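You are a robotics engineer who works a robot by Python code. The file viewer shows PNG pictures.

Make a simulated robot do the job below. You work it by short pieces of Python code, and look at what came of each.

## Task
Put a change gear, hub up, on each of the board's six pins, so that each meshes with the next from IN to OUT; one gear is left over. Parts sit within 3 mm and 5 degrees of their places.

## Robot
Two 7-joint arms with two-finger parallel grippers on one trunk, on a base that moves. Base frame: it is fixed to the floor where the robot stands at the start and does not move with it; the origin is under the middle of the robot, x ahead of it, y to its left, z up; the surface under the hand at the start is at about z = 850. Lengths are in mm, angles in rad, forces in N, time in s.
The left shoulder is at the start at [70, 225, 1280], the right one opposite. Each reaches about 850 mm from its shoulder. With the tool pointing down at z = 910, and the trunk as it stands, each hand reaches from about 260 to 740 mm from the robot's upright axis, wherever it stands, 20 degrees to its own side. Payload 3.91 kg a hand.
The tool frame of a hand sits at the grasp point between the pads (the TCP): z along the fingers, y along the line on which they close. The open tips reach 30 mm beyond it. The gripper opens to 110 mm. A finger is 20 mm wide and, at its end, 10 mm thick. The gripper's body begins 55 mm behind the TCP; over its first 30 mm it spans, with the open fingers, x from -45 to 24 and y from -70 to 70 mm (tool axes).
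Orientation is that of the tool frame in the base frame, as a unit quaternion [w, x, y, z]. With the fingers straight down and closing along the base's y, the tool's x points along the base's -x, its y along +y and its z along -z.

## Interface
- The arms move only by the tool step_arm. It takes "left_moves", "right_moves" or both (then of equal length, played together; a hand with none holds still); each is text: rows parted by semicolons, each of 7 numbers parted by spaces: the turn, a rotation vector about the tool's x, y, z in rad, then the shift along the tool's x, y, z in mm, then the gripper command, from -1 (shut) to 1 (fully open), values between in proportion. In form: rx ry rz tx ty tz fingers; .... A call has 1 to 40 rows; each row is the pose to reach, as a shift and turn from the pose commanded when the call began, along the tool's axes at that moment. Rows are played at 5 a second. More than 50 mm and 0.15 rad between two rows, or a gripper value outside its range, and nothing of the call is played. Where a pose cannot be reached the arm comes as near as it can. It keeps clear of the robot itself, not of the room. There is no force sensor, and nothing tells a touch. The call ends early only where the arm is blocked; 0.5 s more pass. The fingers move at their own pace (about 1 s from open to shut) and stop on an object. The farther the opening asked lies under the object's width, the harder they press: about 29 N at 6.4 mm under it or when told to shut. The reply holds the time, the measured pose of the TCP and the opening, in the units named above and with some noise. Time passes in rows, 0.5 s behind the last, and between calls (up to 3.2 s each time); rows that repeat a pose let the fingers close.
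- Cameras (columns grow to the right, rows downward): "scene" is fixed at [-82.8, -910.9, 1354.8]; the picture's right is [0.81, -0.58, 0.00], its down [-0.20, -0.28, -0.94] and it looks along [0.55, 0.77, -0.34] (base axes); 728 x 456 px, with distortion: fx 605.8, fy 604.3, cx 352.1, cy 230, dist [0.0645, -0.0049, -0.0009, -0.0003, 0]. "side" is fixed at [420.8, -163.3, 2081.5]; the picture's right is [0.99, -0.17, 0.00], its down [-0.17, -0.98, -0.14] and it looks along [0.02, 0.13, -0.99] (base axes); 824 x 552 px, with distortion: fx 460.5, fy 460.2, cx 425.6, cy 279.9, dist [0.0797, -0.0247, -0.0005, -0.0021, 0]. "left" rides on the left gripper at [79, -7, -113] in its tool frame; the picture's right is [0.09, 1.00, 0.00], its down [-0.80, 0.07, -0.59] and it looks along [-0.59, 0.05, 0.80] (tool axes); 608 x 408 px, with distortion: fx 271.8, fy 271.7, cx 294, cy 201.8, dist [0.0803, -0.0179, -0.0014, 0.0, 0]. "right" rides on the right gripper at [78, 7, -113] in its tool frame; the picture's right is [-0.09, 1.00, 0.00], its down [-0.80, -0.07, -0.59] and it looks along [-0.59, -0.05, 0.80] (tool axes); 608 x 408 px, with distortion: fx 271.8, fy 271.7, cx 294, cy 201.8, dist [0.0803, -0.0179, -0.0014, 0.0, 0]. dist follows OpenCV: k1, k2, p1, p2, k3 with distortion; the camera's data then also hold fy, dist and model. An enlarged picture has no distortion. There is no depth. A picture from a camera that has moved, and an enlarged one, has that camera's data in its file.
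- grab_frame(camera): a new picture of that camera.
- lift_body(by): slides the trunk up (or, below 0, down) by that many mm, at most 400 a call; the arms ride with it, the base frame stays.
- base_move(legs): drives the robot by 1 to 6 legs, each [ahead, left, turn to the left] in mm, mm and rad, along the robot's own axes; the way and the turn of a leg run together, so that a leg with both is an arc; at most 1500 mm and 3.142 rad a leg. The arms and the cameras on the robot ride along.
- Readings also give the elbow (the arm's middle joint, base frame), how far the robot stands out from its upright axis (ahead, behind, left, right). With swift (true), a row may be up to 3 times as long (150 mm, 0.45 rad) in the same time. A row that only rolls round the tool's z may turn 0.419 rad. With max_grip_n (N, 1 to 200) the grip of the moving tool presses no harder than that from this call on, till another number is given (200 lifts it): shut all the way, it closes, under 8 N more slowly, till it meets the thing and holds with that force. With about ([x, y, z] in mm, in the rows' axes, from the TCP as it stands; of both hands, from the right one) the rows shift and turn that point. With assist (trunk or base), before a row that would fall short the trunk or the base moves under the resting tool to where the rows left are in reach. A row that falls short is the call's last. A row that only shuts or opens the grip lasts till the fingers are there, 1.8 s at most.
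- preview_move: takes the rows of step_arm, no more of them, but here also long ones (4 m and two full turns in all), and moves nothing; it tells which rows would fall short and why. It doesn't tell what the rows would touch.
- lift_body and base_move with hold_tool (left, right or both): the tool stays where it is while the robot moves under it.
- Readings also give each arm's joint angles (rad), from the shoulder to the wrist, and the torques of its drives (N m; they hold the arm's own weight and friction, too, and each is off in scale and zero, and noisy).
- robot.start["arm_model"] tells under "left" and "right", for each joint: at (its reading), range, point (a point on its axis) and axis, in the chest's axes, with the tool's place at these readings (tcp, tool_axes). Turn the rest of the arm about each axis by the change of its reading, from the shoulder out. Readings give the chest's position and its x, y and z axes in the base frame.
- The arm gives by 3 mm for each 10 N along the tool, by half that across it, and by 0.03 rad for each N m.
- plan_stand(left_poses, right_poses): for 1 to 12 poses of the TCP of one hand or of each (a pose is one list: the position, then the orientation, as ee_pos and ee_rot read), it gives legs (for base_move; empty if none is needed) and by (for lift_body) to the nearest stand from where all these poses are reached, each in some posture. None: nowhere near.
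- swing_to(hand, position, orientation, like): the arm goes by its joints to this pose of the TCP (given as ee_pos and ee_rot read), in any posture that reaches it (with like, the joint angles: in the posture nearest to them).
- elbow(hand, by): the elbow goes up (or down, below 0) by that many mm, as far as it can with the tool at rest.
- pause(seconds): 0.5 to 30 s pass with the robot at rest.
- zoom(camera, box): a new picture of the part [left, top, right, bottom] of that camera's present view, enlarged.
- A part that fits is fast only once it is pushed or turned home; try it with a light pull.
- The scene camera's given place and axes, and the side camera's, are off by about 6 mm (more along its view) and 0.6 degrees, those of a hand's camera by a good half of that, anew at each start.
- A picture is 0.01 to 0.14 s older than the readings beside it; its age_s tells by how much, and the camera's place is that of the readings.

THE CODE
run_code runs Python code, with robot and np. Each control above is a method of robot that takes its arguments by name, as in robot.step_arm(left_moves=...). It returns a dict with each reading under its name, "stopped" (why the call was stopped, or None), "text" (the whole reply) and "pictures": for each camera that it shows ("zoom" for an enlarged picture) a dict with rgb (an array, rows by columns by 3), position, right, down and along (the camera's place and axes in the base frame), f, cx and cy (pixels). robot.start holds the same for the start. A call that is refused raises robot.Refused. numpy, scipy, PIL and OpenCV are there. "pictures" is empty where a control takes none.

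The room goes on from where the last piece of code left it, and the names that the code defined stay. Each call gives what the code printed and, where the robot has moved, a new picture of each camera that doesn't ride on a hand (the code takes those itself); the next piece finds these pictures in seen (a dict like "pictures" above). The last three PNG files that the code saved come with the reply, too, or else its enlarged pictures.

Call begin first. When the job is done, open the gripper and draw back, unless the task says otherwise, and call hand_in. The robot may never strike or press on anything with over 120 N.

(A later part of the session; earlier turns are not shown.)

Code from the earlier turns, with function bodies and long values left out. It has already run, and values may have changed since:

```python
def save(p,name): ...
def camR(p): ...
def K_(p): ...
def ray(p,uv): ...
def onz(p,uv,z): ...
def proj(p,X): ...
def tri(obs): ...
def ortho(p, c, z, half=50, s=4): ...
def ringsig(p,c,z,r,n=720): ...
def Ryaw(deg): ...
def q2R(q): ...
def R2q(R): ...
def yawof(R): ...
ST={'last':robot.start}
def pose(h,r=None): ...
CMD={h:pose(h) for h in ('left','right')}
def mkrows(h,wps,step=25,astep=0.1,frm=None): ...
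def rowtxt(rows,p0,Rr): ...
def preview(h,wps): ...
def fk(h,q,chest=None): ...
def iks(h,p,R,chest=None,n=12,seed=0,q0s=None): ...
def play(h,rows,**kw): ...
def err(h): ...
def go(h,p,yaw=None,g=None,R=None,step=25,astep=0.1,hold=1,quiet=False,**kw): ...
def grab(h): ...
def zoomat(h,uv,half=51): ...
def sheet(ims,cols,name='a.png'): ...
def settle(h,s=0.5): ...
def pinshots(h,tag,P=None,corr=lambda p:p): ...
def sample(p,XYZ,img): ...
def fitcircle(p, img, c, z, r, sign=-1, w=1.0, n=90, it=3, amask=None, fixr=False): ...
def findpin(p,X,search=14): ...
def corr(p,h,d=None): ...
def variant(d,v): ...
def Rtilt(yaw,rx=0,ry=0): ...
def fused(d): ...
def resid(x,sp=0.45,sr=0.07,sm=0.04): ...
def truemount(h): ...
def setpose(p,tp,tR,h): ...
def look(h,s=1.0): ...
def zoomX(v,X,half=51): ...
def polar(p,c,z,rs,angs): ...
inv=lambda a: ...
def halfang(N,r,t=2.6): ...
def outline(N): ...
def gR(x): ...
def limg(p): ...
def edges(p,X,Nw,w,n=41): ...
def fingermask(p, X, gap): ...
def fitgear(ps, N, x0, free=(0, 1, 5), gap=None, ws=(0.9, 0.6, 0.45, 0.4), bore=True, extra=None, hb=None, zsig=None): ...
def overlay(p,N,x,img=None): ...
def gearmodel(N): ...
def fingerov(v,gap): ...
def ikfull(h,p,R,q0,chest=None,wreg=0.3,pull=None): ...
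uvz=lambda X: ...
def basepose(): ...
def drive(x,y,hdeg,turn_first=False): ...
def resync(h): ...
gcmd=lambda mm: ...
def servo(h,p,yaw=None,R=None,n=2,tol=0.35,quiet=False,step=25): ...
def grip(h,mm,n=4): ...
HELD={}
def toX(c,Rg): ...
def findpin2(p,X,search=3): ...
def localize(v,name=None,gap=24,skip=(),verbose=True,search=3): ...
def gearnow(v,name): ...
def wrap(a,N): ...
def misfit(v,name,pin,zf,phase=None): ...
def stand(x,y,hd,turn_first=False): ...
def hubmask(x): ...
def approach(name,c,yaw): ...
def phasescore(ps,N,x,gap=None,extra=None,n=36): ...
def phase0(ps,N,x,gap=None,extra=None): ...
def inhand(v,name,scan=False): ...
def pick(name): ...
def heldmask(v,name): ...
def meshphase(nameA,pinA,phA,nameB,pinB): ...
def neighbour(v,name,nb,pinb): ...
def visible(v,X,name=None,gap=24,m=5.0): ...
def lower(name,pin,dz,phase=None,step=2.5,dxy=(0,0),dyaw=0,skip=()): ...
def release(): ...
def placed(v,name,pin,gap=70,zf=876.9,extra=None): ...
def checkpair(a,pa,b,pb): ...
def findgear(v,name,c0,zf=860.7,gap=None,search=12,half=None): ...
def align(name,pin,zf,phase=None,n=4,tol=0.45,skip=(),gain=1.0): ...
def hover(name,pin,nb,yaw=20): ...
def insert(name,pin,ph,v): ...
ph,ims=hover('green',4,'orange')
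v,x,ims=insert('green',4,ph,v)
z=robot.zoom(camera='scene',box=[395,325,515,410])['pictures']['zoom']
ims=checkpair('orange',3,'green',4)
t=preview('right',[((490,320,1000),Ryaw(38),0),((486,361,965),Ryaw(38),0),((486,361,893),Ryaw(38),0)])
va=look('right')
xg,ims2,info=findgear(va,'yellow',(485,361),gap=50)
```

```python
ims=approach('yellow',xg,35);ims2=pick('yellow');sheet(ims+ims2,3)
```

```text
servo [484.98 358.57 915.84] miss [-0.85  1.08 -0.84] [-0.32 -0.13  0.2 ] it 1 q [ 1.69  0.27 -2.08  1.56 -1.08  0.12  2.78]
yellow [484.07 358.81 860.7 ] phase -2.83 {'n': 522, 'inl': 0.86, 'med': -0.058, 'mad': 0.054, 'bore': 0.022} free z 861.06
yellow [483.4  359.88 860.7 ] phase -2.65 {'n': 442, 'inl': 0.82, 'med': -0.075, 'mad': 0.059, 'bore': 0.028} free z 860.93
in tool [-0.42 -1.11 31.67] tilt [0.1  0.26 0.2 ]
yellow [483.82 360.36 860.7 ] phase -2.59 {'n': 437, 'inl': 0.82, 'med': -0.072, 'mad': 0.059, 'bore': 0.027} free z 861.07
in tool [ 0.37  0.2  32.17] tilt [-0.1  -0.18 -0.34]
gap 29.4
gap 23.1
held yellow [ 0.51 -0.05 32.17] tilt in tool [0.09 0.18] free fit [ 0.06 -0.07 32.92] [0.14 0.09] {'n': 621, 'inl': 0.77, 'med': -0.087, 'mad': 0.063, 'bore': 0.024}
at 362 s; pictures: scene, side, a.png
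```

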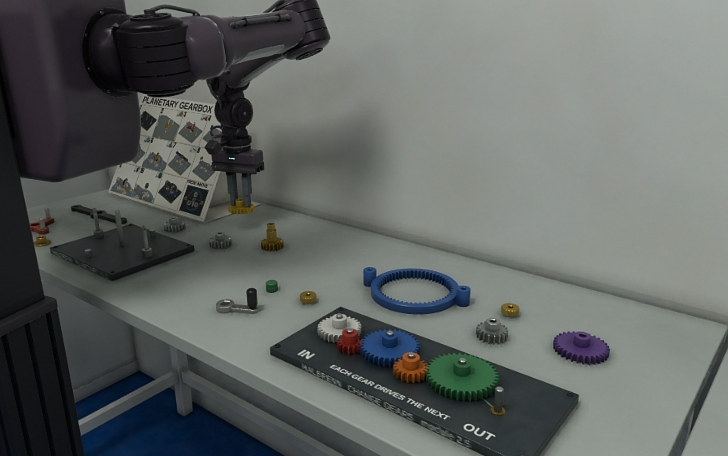

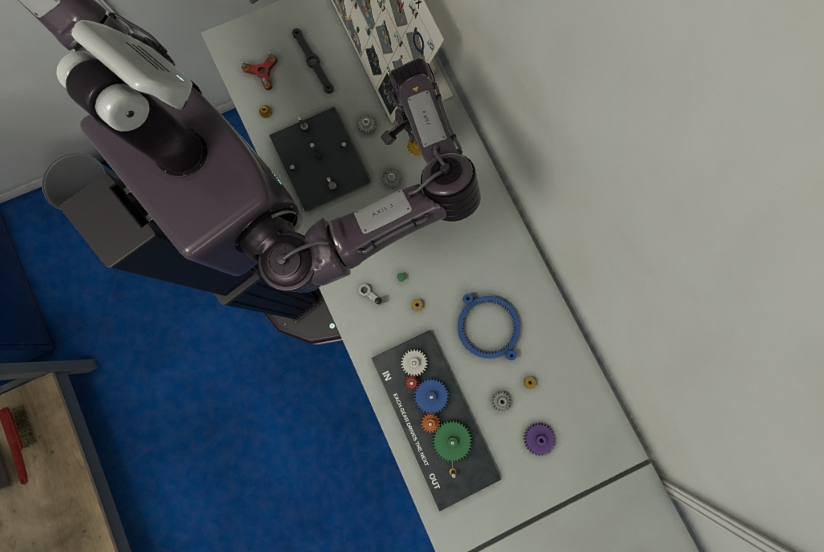

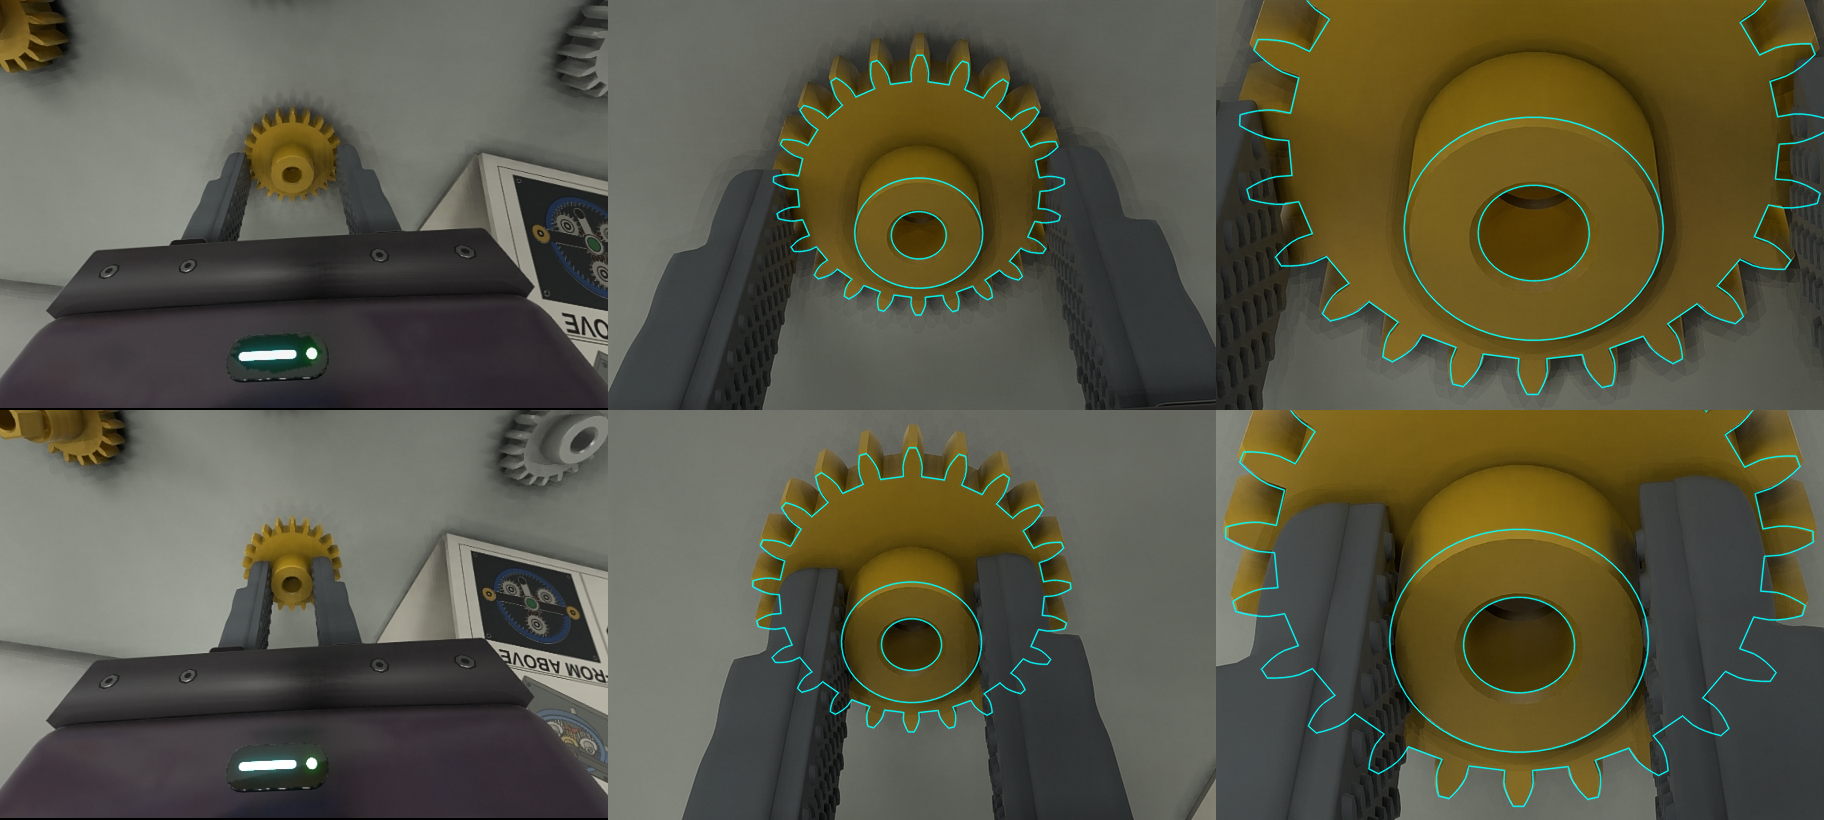

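```python
HELD['yellow']=(np.array([0.25,-0.05,32.6]),HELD['yellow'][1])
go('right',CMD['right'][0]+[0,-25,80],quiet=True);go('right',(517,205,1040),40,quiet=True)
stand(0,0,0,turn_first=True)
ph,ims=hover('yellow',5,'green')
v=align('yellow',5,917,ph,n=1);v=align('yellow',5,912,ph,n=4)
z=robot.zoom(camera='scene',box=[430,335,550,420])['pictures']['zoom']
sheet(ims+[v['rgb'],z['rgb']],2)
```

```text
base None [-1.0, -3.4, 0.005]
left [ 325.8  300.  1281.2] err (array([2.21, 4.01, 0.09]), array([0.  , 0.  , 0.09]))
right [ 431.2 -206.3 1038.6] err (array([ 1.99,  2.51, -1.4 ]), array([ 0.49, -0.3 , -0.06]))
loc pins [2, 3, 4, 5] shift [ 0.01 -0.13 -0.19] rot [-0.02  0.    0.02] cost 0.3
held yellow [ 0.22 -0.06 32.6 ] tilt in tool [0.09 0.18] free fit [ 0.15 -0.05 32.74] [0.13 0.02] {'n': 618, 'inl': 0.84, 'med': -0.045, 'mad': 0.043, 'bore': 0.022}
placed green off [-0.    0.05] free z 877.24 phase 1.21 {'n': 383, 'inl': 0.87, 'med': 0.005, 'mad': 0.074}
   phase change since last 0.010674856723783925
need turn 2.5418274193360944
loc pins [2, 3, 4, 5] shift [ 0.01 -0.13 -0.2 ] rot [-0.02  0.    0.02] cost 0.3
  miss [-17.38   3.51 -32.8 ] [-0.36  0.57  2.54]
loc pins [3, 4] shift [-0.01  0.36  0.02] rot [ 0.01  0.   -0.01] cost 0.3
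  miss [ 1.21  0.1  -0.98] [-0.17  0.01  0.38]
loc pins [3, 4] shift [ 0.01  0.4  -0.03] rot [ 0.01  0.   -0.01] cost 0.4
  miss [ 1.2   0.07 -5.93] [-0.17  0.01  0.38]
loc pins [3, 4] shift [-0.53 -0.1   0.37] rot [0.   0.   0.03] cost 1.2
  miss [ 0.17  0.01 -0.14] [ 0.16 -0.4  -0.13]
loc pins [3, 4] shift [-0.23 -0.92  0.32] rot [0.01 0.01 0.01] cost 2.1
  miss [-0.2   0.35 -0.02] [-0.03  0.32 -0.11]
loc pins [3, 4] shift [-0.45  0.13  0.26] rot [0.01 0.01 0.01] cost 0.7
  miss [-0.3  -0.82  0.31] [-0.02  0.27 -0.13]
loc pins [3, 4] shift [0.56 0.06 0.54] rot [ 0.01 -0.   -0.01] cost 1.3
  miss [-0.   -0.79 -0.13] [ 0.36 -0.14 -0.14]
at 385 s; pictures: scene, side, a.png
```

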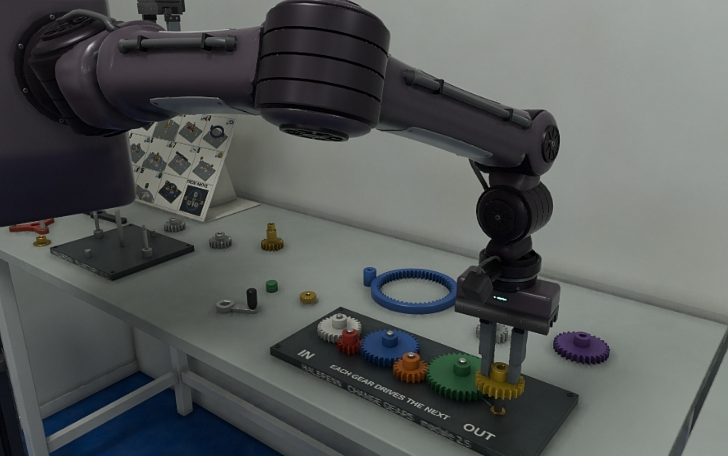

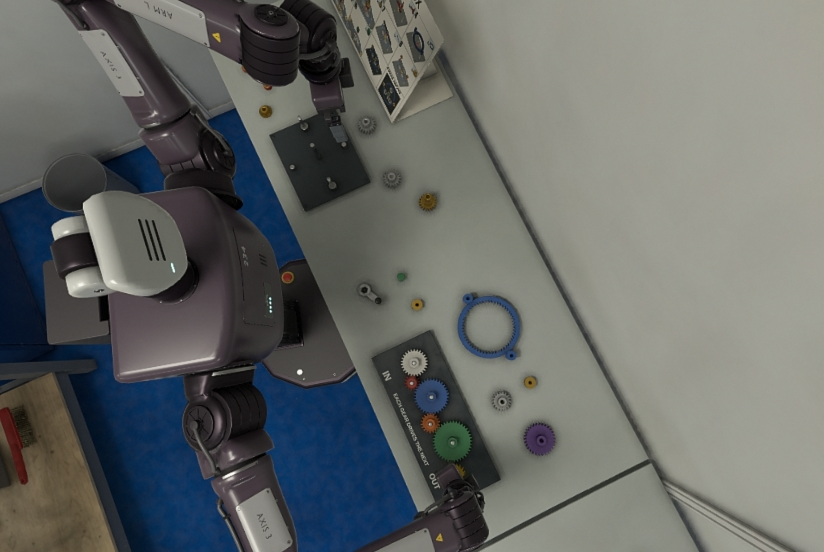

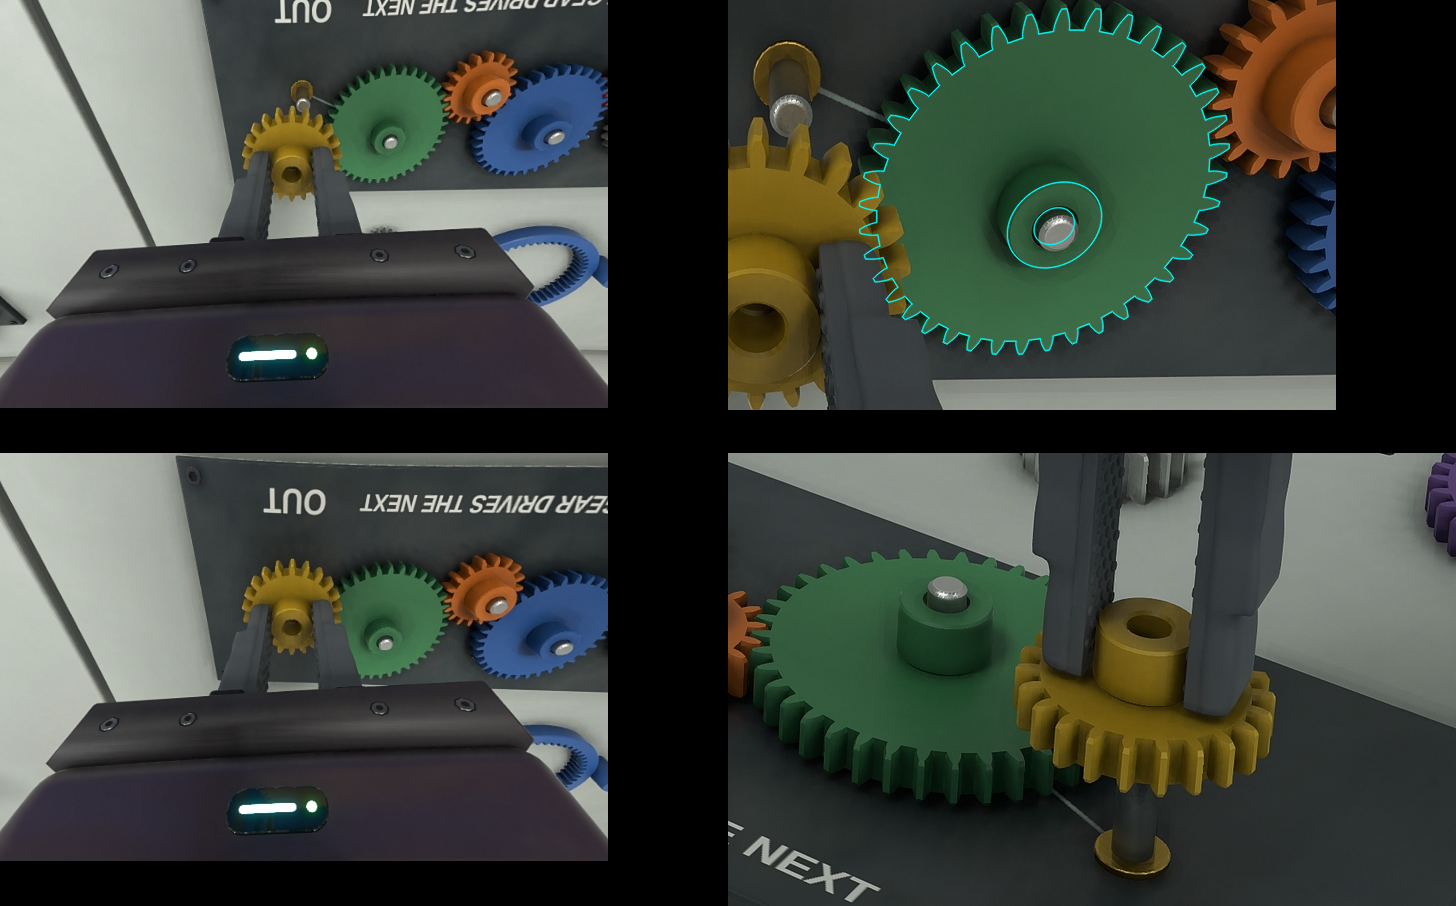

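```python
v,x,ims=insert('yellow',5,ph,v)
z=robot.zoom(camera='scene',box=[430,345,550,430])['pictures']['zoom']
sheet([ims[0],z['rgb']],2)
```

```text
loc pins [3, 4] shift [ 0.56 -0.35  0.13] rot [ 0.   -0.   -0.01] cost 0.9
held yellow [ 0.21 -0.11 32.6 ] tilt in tool [0.09 0.18] free fit [ 0.16 -0.11 32.65] [0.28 0.22] {'n': 618, 'inl': 0.79, 'med': -0.04, 'mad': 0.068, 'bore': 0.05}
>> face z 903.27 miss [  0.37   0.02 -26.37] [0.29 0.01 0.03] tcp-cmd [ 0.71  1.97 -1.35] torq [9.79, -2.79, 4.33, -0.07, -0.51, 0.11, 0.08]
loc pins [3, 4] shift [ 0.43  0.25 -0.46] rot [-0.    0.   -0.03] cost 1.1
held yellow [ 0.21 -0.11 32.6 ] tilt in tool [0.09 0.18] free fit [ 0.16 -0.11 32.65] [0.29 0.22] {'n': 617, 'inl': 0.75, 'med': -0.024, 'mad': 0.067, 'bore': 0.06}
>> face z 890.8 miss [  0.21   0.27 -13.9 ] [ 0.21 -0.14  0.03] tcp-cmd [ 0.86  1.65 -2.04] torq [10.9, -4.11, 5.07, -0.36, 0.15, -0.07, 0.07]
loc pins [3, 4] shift [-0.17 -0.11 -0.34] rot [-0.01 -0.    0.  ] cost 0.4
held yellow [ 0.18 -0.11 32.6 ] tilt in tool [0.09 0.18] free fit [ 0.23 -0.11 32.5 ] [0.1  0.21] {'n': 618, 'inl': 0.7, 'med': -0.006, 'mad': 0.073, 'bore': 0.101}
>> face z 885.25 miss [ 0.11  0.32 -8.35] [ 0.23 -0.15  0.  ] tcp-cmd [ 0.88  1.53 -1.79] torq [10.5, -3.52, 5.11, -0.49, 0.13, -0.02, 0.07]
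loc pins [3, 4, 5] shift [ 0.01 -0.22  0.1 ] rot [-0.01  0.01  0.03] cost 0.3
held yellow [ 0.19 -0.15 32.6 ] tilt in tool [0.09 0.18] free fit [ 0.21 -0.13 32.54] [ 0.22 -0.09] {'n': 574, 'inl': 0.67, 'med': -0.002, 'mad': 0.09, 'bore': 0.226}
>> face z 877.09 miss [ 0.01 -0.01 -0.19] [ 0.25 -0.19  0.06] tcp-cmd [ 0.97  1.81 -1.21] torq [11.06, -3.58, 5.3, -0.4, 0.48, 0.04, 0.03]
at 392 s; pictures: scene, side, a.png
```

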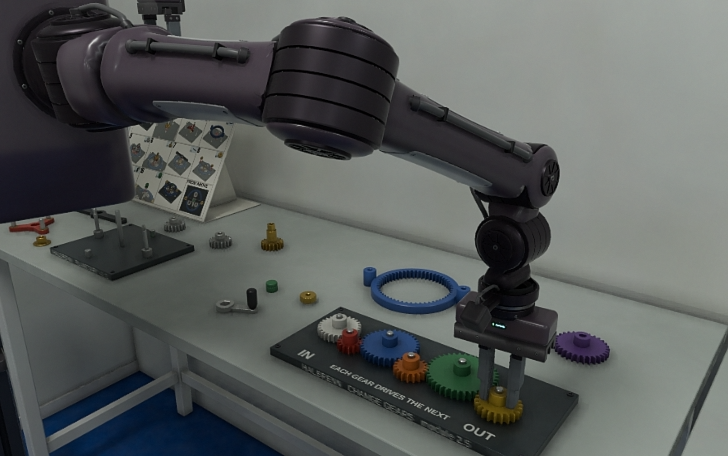

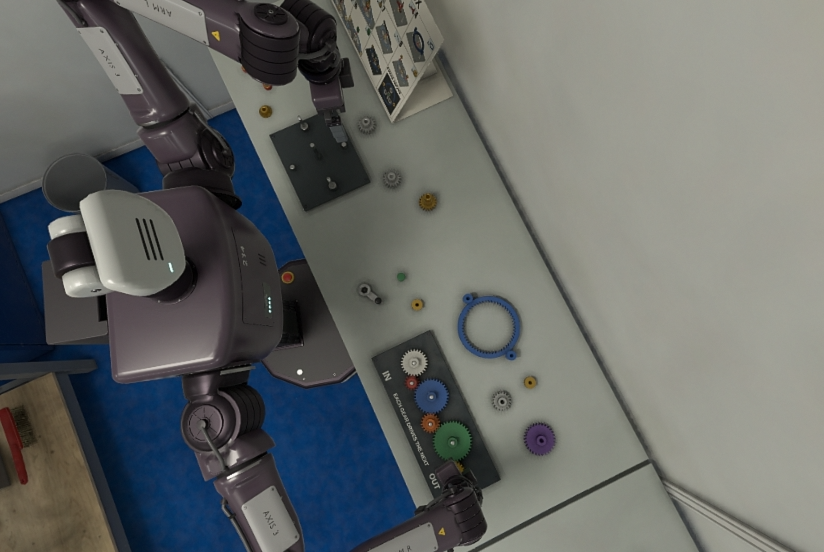

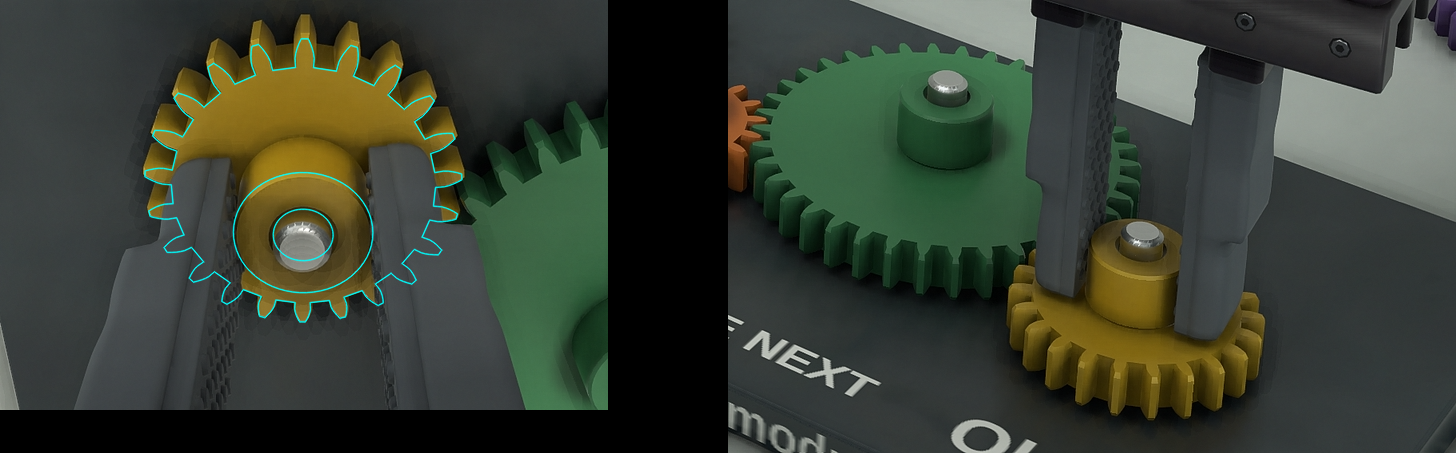

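```python
release()
order=['white','red','blue','orange','green','yellow'];tiles=[]
for i in(4,3,2,1,0):
    ims=checkpair(order[i],i,order[i+1],i+1);tiles.append(ims[1])
go('right',(430,-340,1040),20,g=1.0,quiet=True);v=look('right');tiles.append(v['rgb'])
sheet(tiles,3,'a.png')
print(preview('right',[((370,-200,1200),Ryaw(20),1)]))
go('right',(370,-200,1200),20,g=1.0);settle('right',3)
z=robot.zoom(camera='scene',box=[290,285,560,450])['pictures']['zoom'];z2=robot.zoom(camera='side',box=[340,320,580,520])['pictures']['zoom']
sheet([z['rgb'],z2['rgb']],2,'b.png')
s0=robot.start['pictures']['scene']['rgb'];s1=grab('scene')['rgb']
sheet([s0,s1],2,'c.png');print(ST['last']['left_finger_gap'],ST['last']['right_finger_gap'])
```

```text
gap 33.0
loc pins [2, 3, 4, 5] shift [ 0.63 -0.07 -0.08] rot [-0.01 -0.02 -0.03] cost 1.3
placed green off [0.01 0.08] free z 877.27 phase 1.22 {'n': 425, 'inl': 0.92, 'med': 0.009, 'mad': 0.068}
placed yellow off [0.13 0.03] free z 877.02 phase 1.23 {'n': 406, 'inl': 0.87, 'med': -0.012, 'mad': 0.065}
mesh offset mm 0.03275866747440202
loc pins [1, 2, 3, 4, 5] shift [1.02 0.2  0.1 ] rot [-0.04 -0.03 -0.03] cost 2.9
placed orange off [0.15 0.04] free z 876.68 phase -1.68 {'n': 374, 'inl': 0.94, 'med': -0.058, 'mad': 0.067}
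placed green off [-0.    0.19] free z 877.28 phase 1.21 {'n': 455, 'inl': 0.87, 'med': 0.012, 'mad': 0.07}
mesh offset mm -0.15263942017357032
loc pins [1, 2, 3, 4, 5] shift [ 0.07 -0.14 -0.41] rot [-0.05 -0.03 -0.03] cost 1.4
placed blue off [0.01 0.06] free z 877.17 phase -1.52 {'n': 466, 'inl': 0.91, 'med': -0.0, 'mad': 0.061}
placed orange off [0.15 0.04] free z 876.74 phase -1.65 {'n': 374, 'inl': 0.9, 'med': -0.041, 'mad': 0.057}
mesh offset mm -0.16207051757476854
loc pins [1, 2, 3, 4] shift [ 0.62 -0.2  -0.04] rot [-0.05 -0.04  0.04] cost 2.2
placed red off [0.01 0.18] free z 876.1 phase -3.19 {'n': 234, 'inl': 0.86, 'med': -0.056, 'mad': 0.068}
placed blue off [0.01 0.17] free z 877.24 phase -1.53 {'n': 468, 'inl': 0.89, 'med': -0.0, 'mad': 0.066}
mesh offset mm 0.5683570715162972
loc pins [1, 2, 3, 4] shift [ 0.42 -0.62 -0.33] rot [-0.01  0.   -0.03] cost 1.7
placed white off [-0.19  0.12] free z 877.33 phase -1.94 {'n': 487, 'inl': 0.91, 'med': 0.011, 'mad': 0.053}
placed red off [0.02 0.16] free z 876.88 phase -3.25 {'n': 232, 'inl': 0.8, 'med': -0.036, 'mad': 0.064}
mesh offset mm -0.0889773729993637
every row is in reach
right at [ 369.8 -200.8 1201.6] err [-0.2 -0.8  1.6] [ 0.64 -0.35  0.15] gap 108.6 q [ 2.63  0.84 -2.13  2.21 -1.41  0.69  2.46]
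110.0 108.6
at 414 s; pictures: scene, side, a.png, b.png, c.png
```

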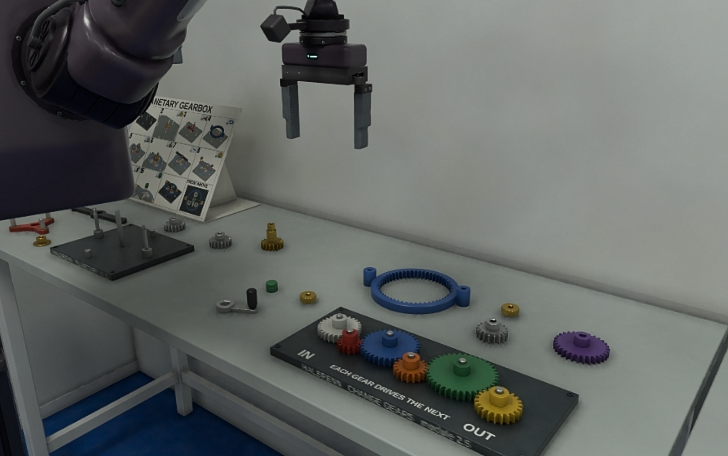

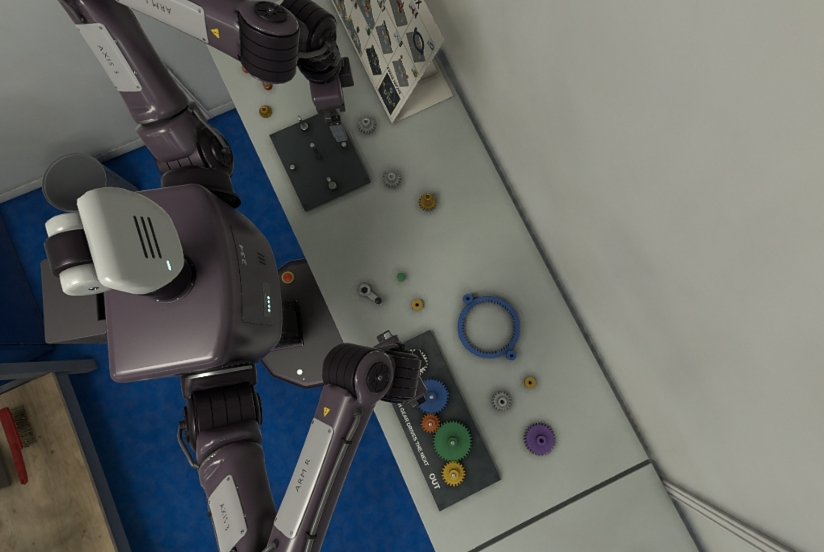

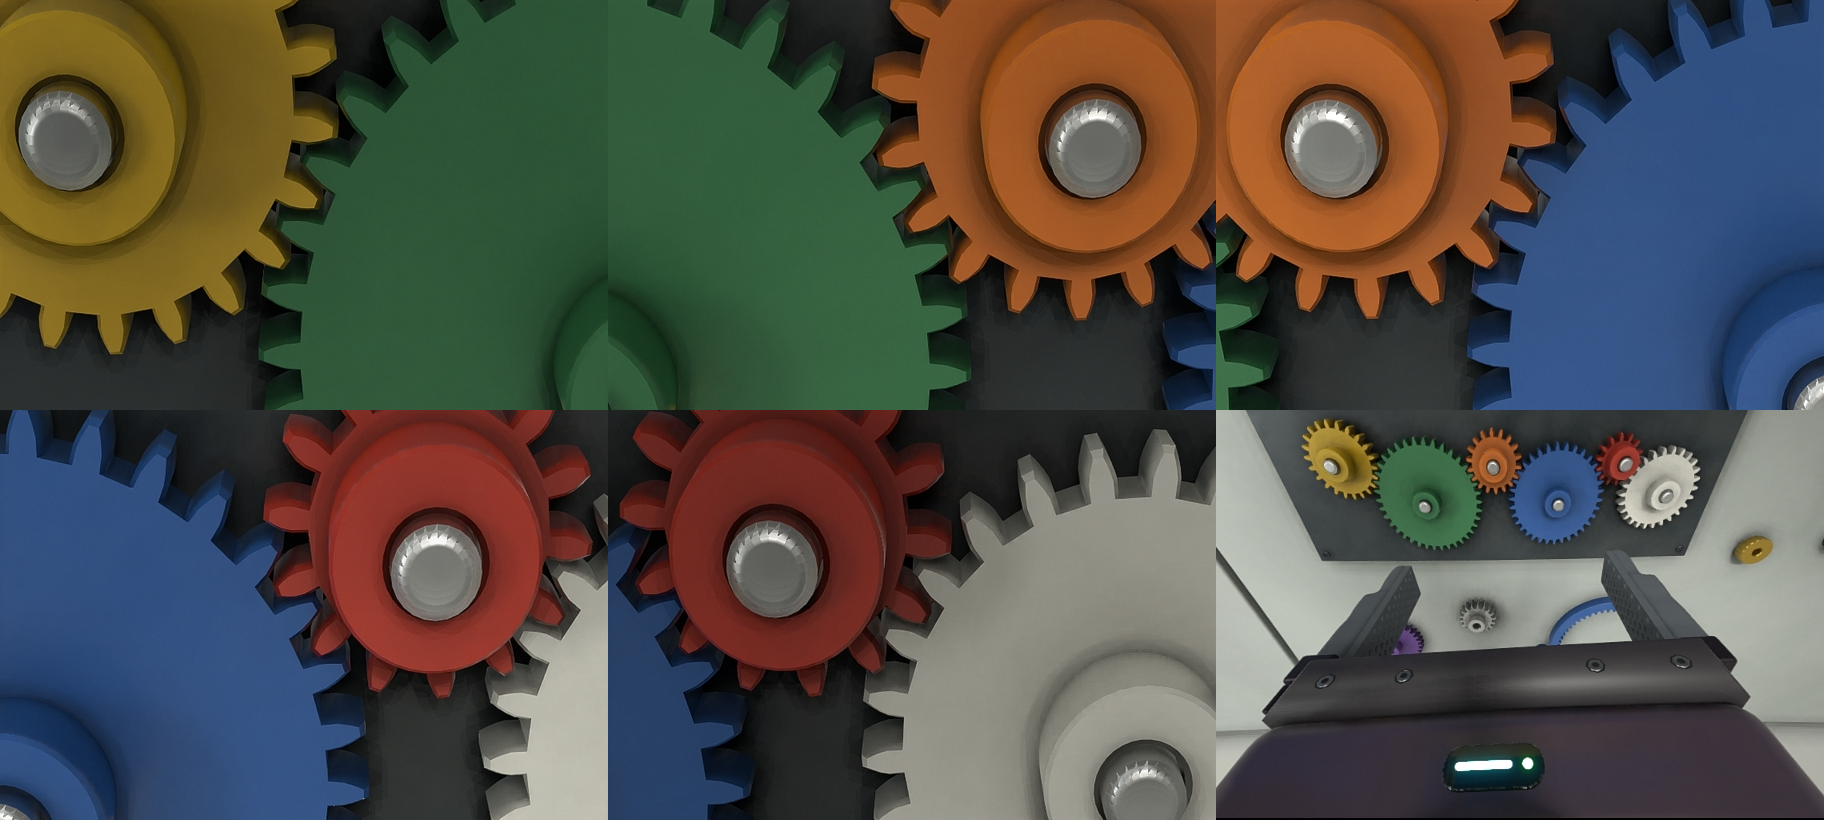

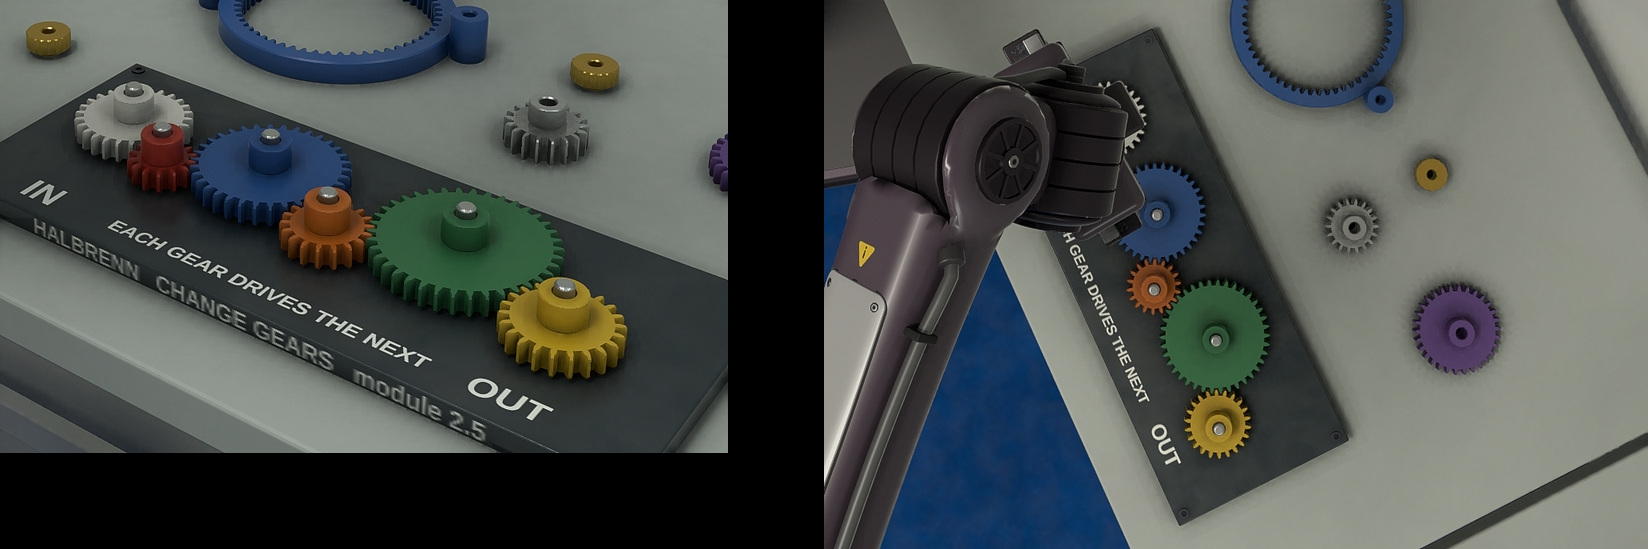

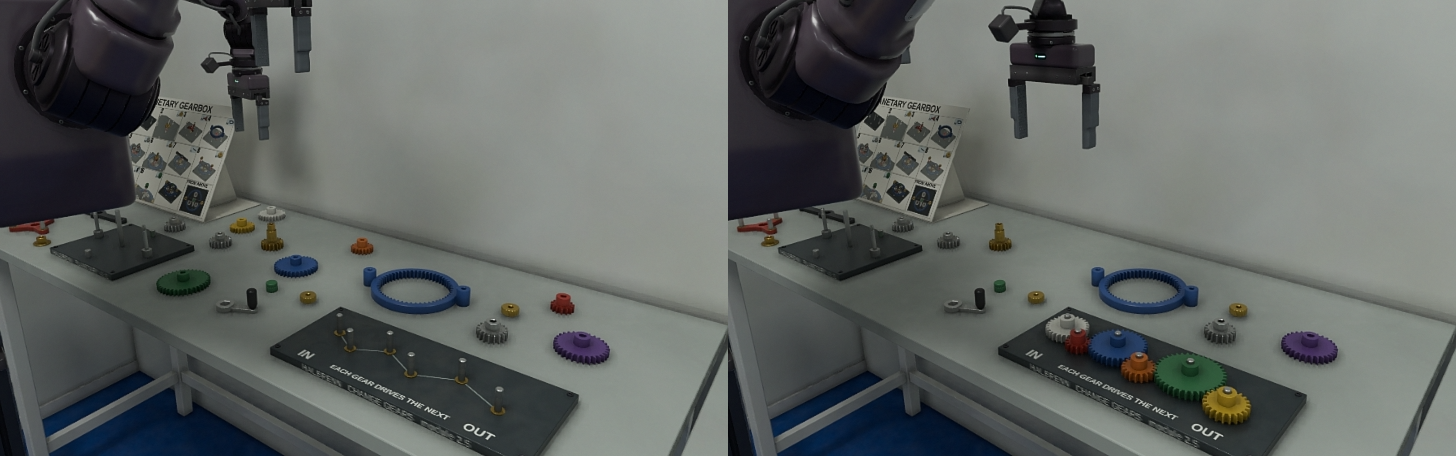

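Request:
hand_in()

```text
Handed in.
```

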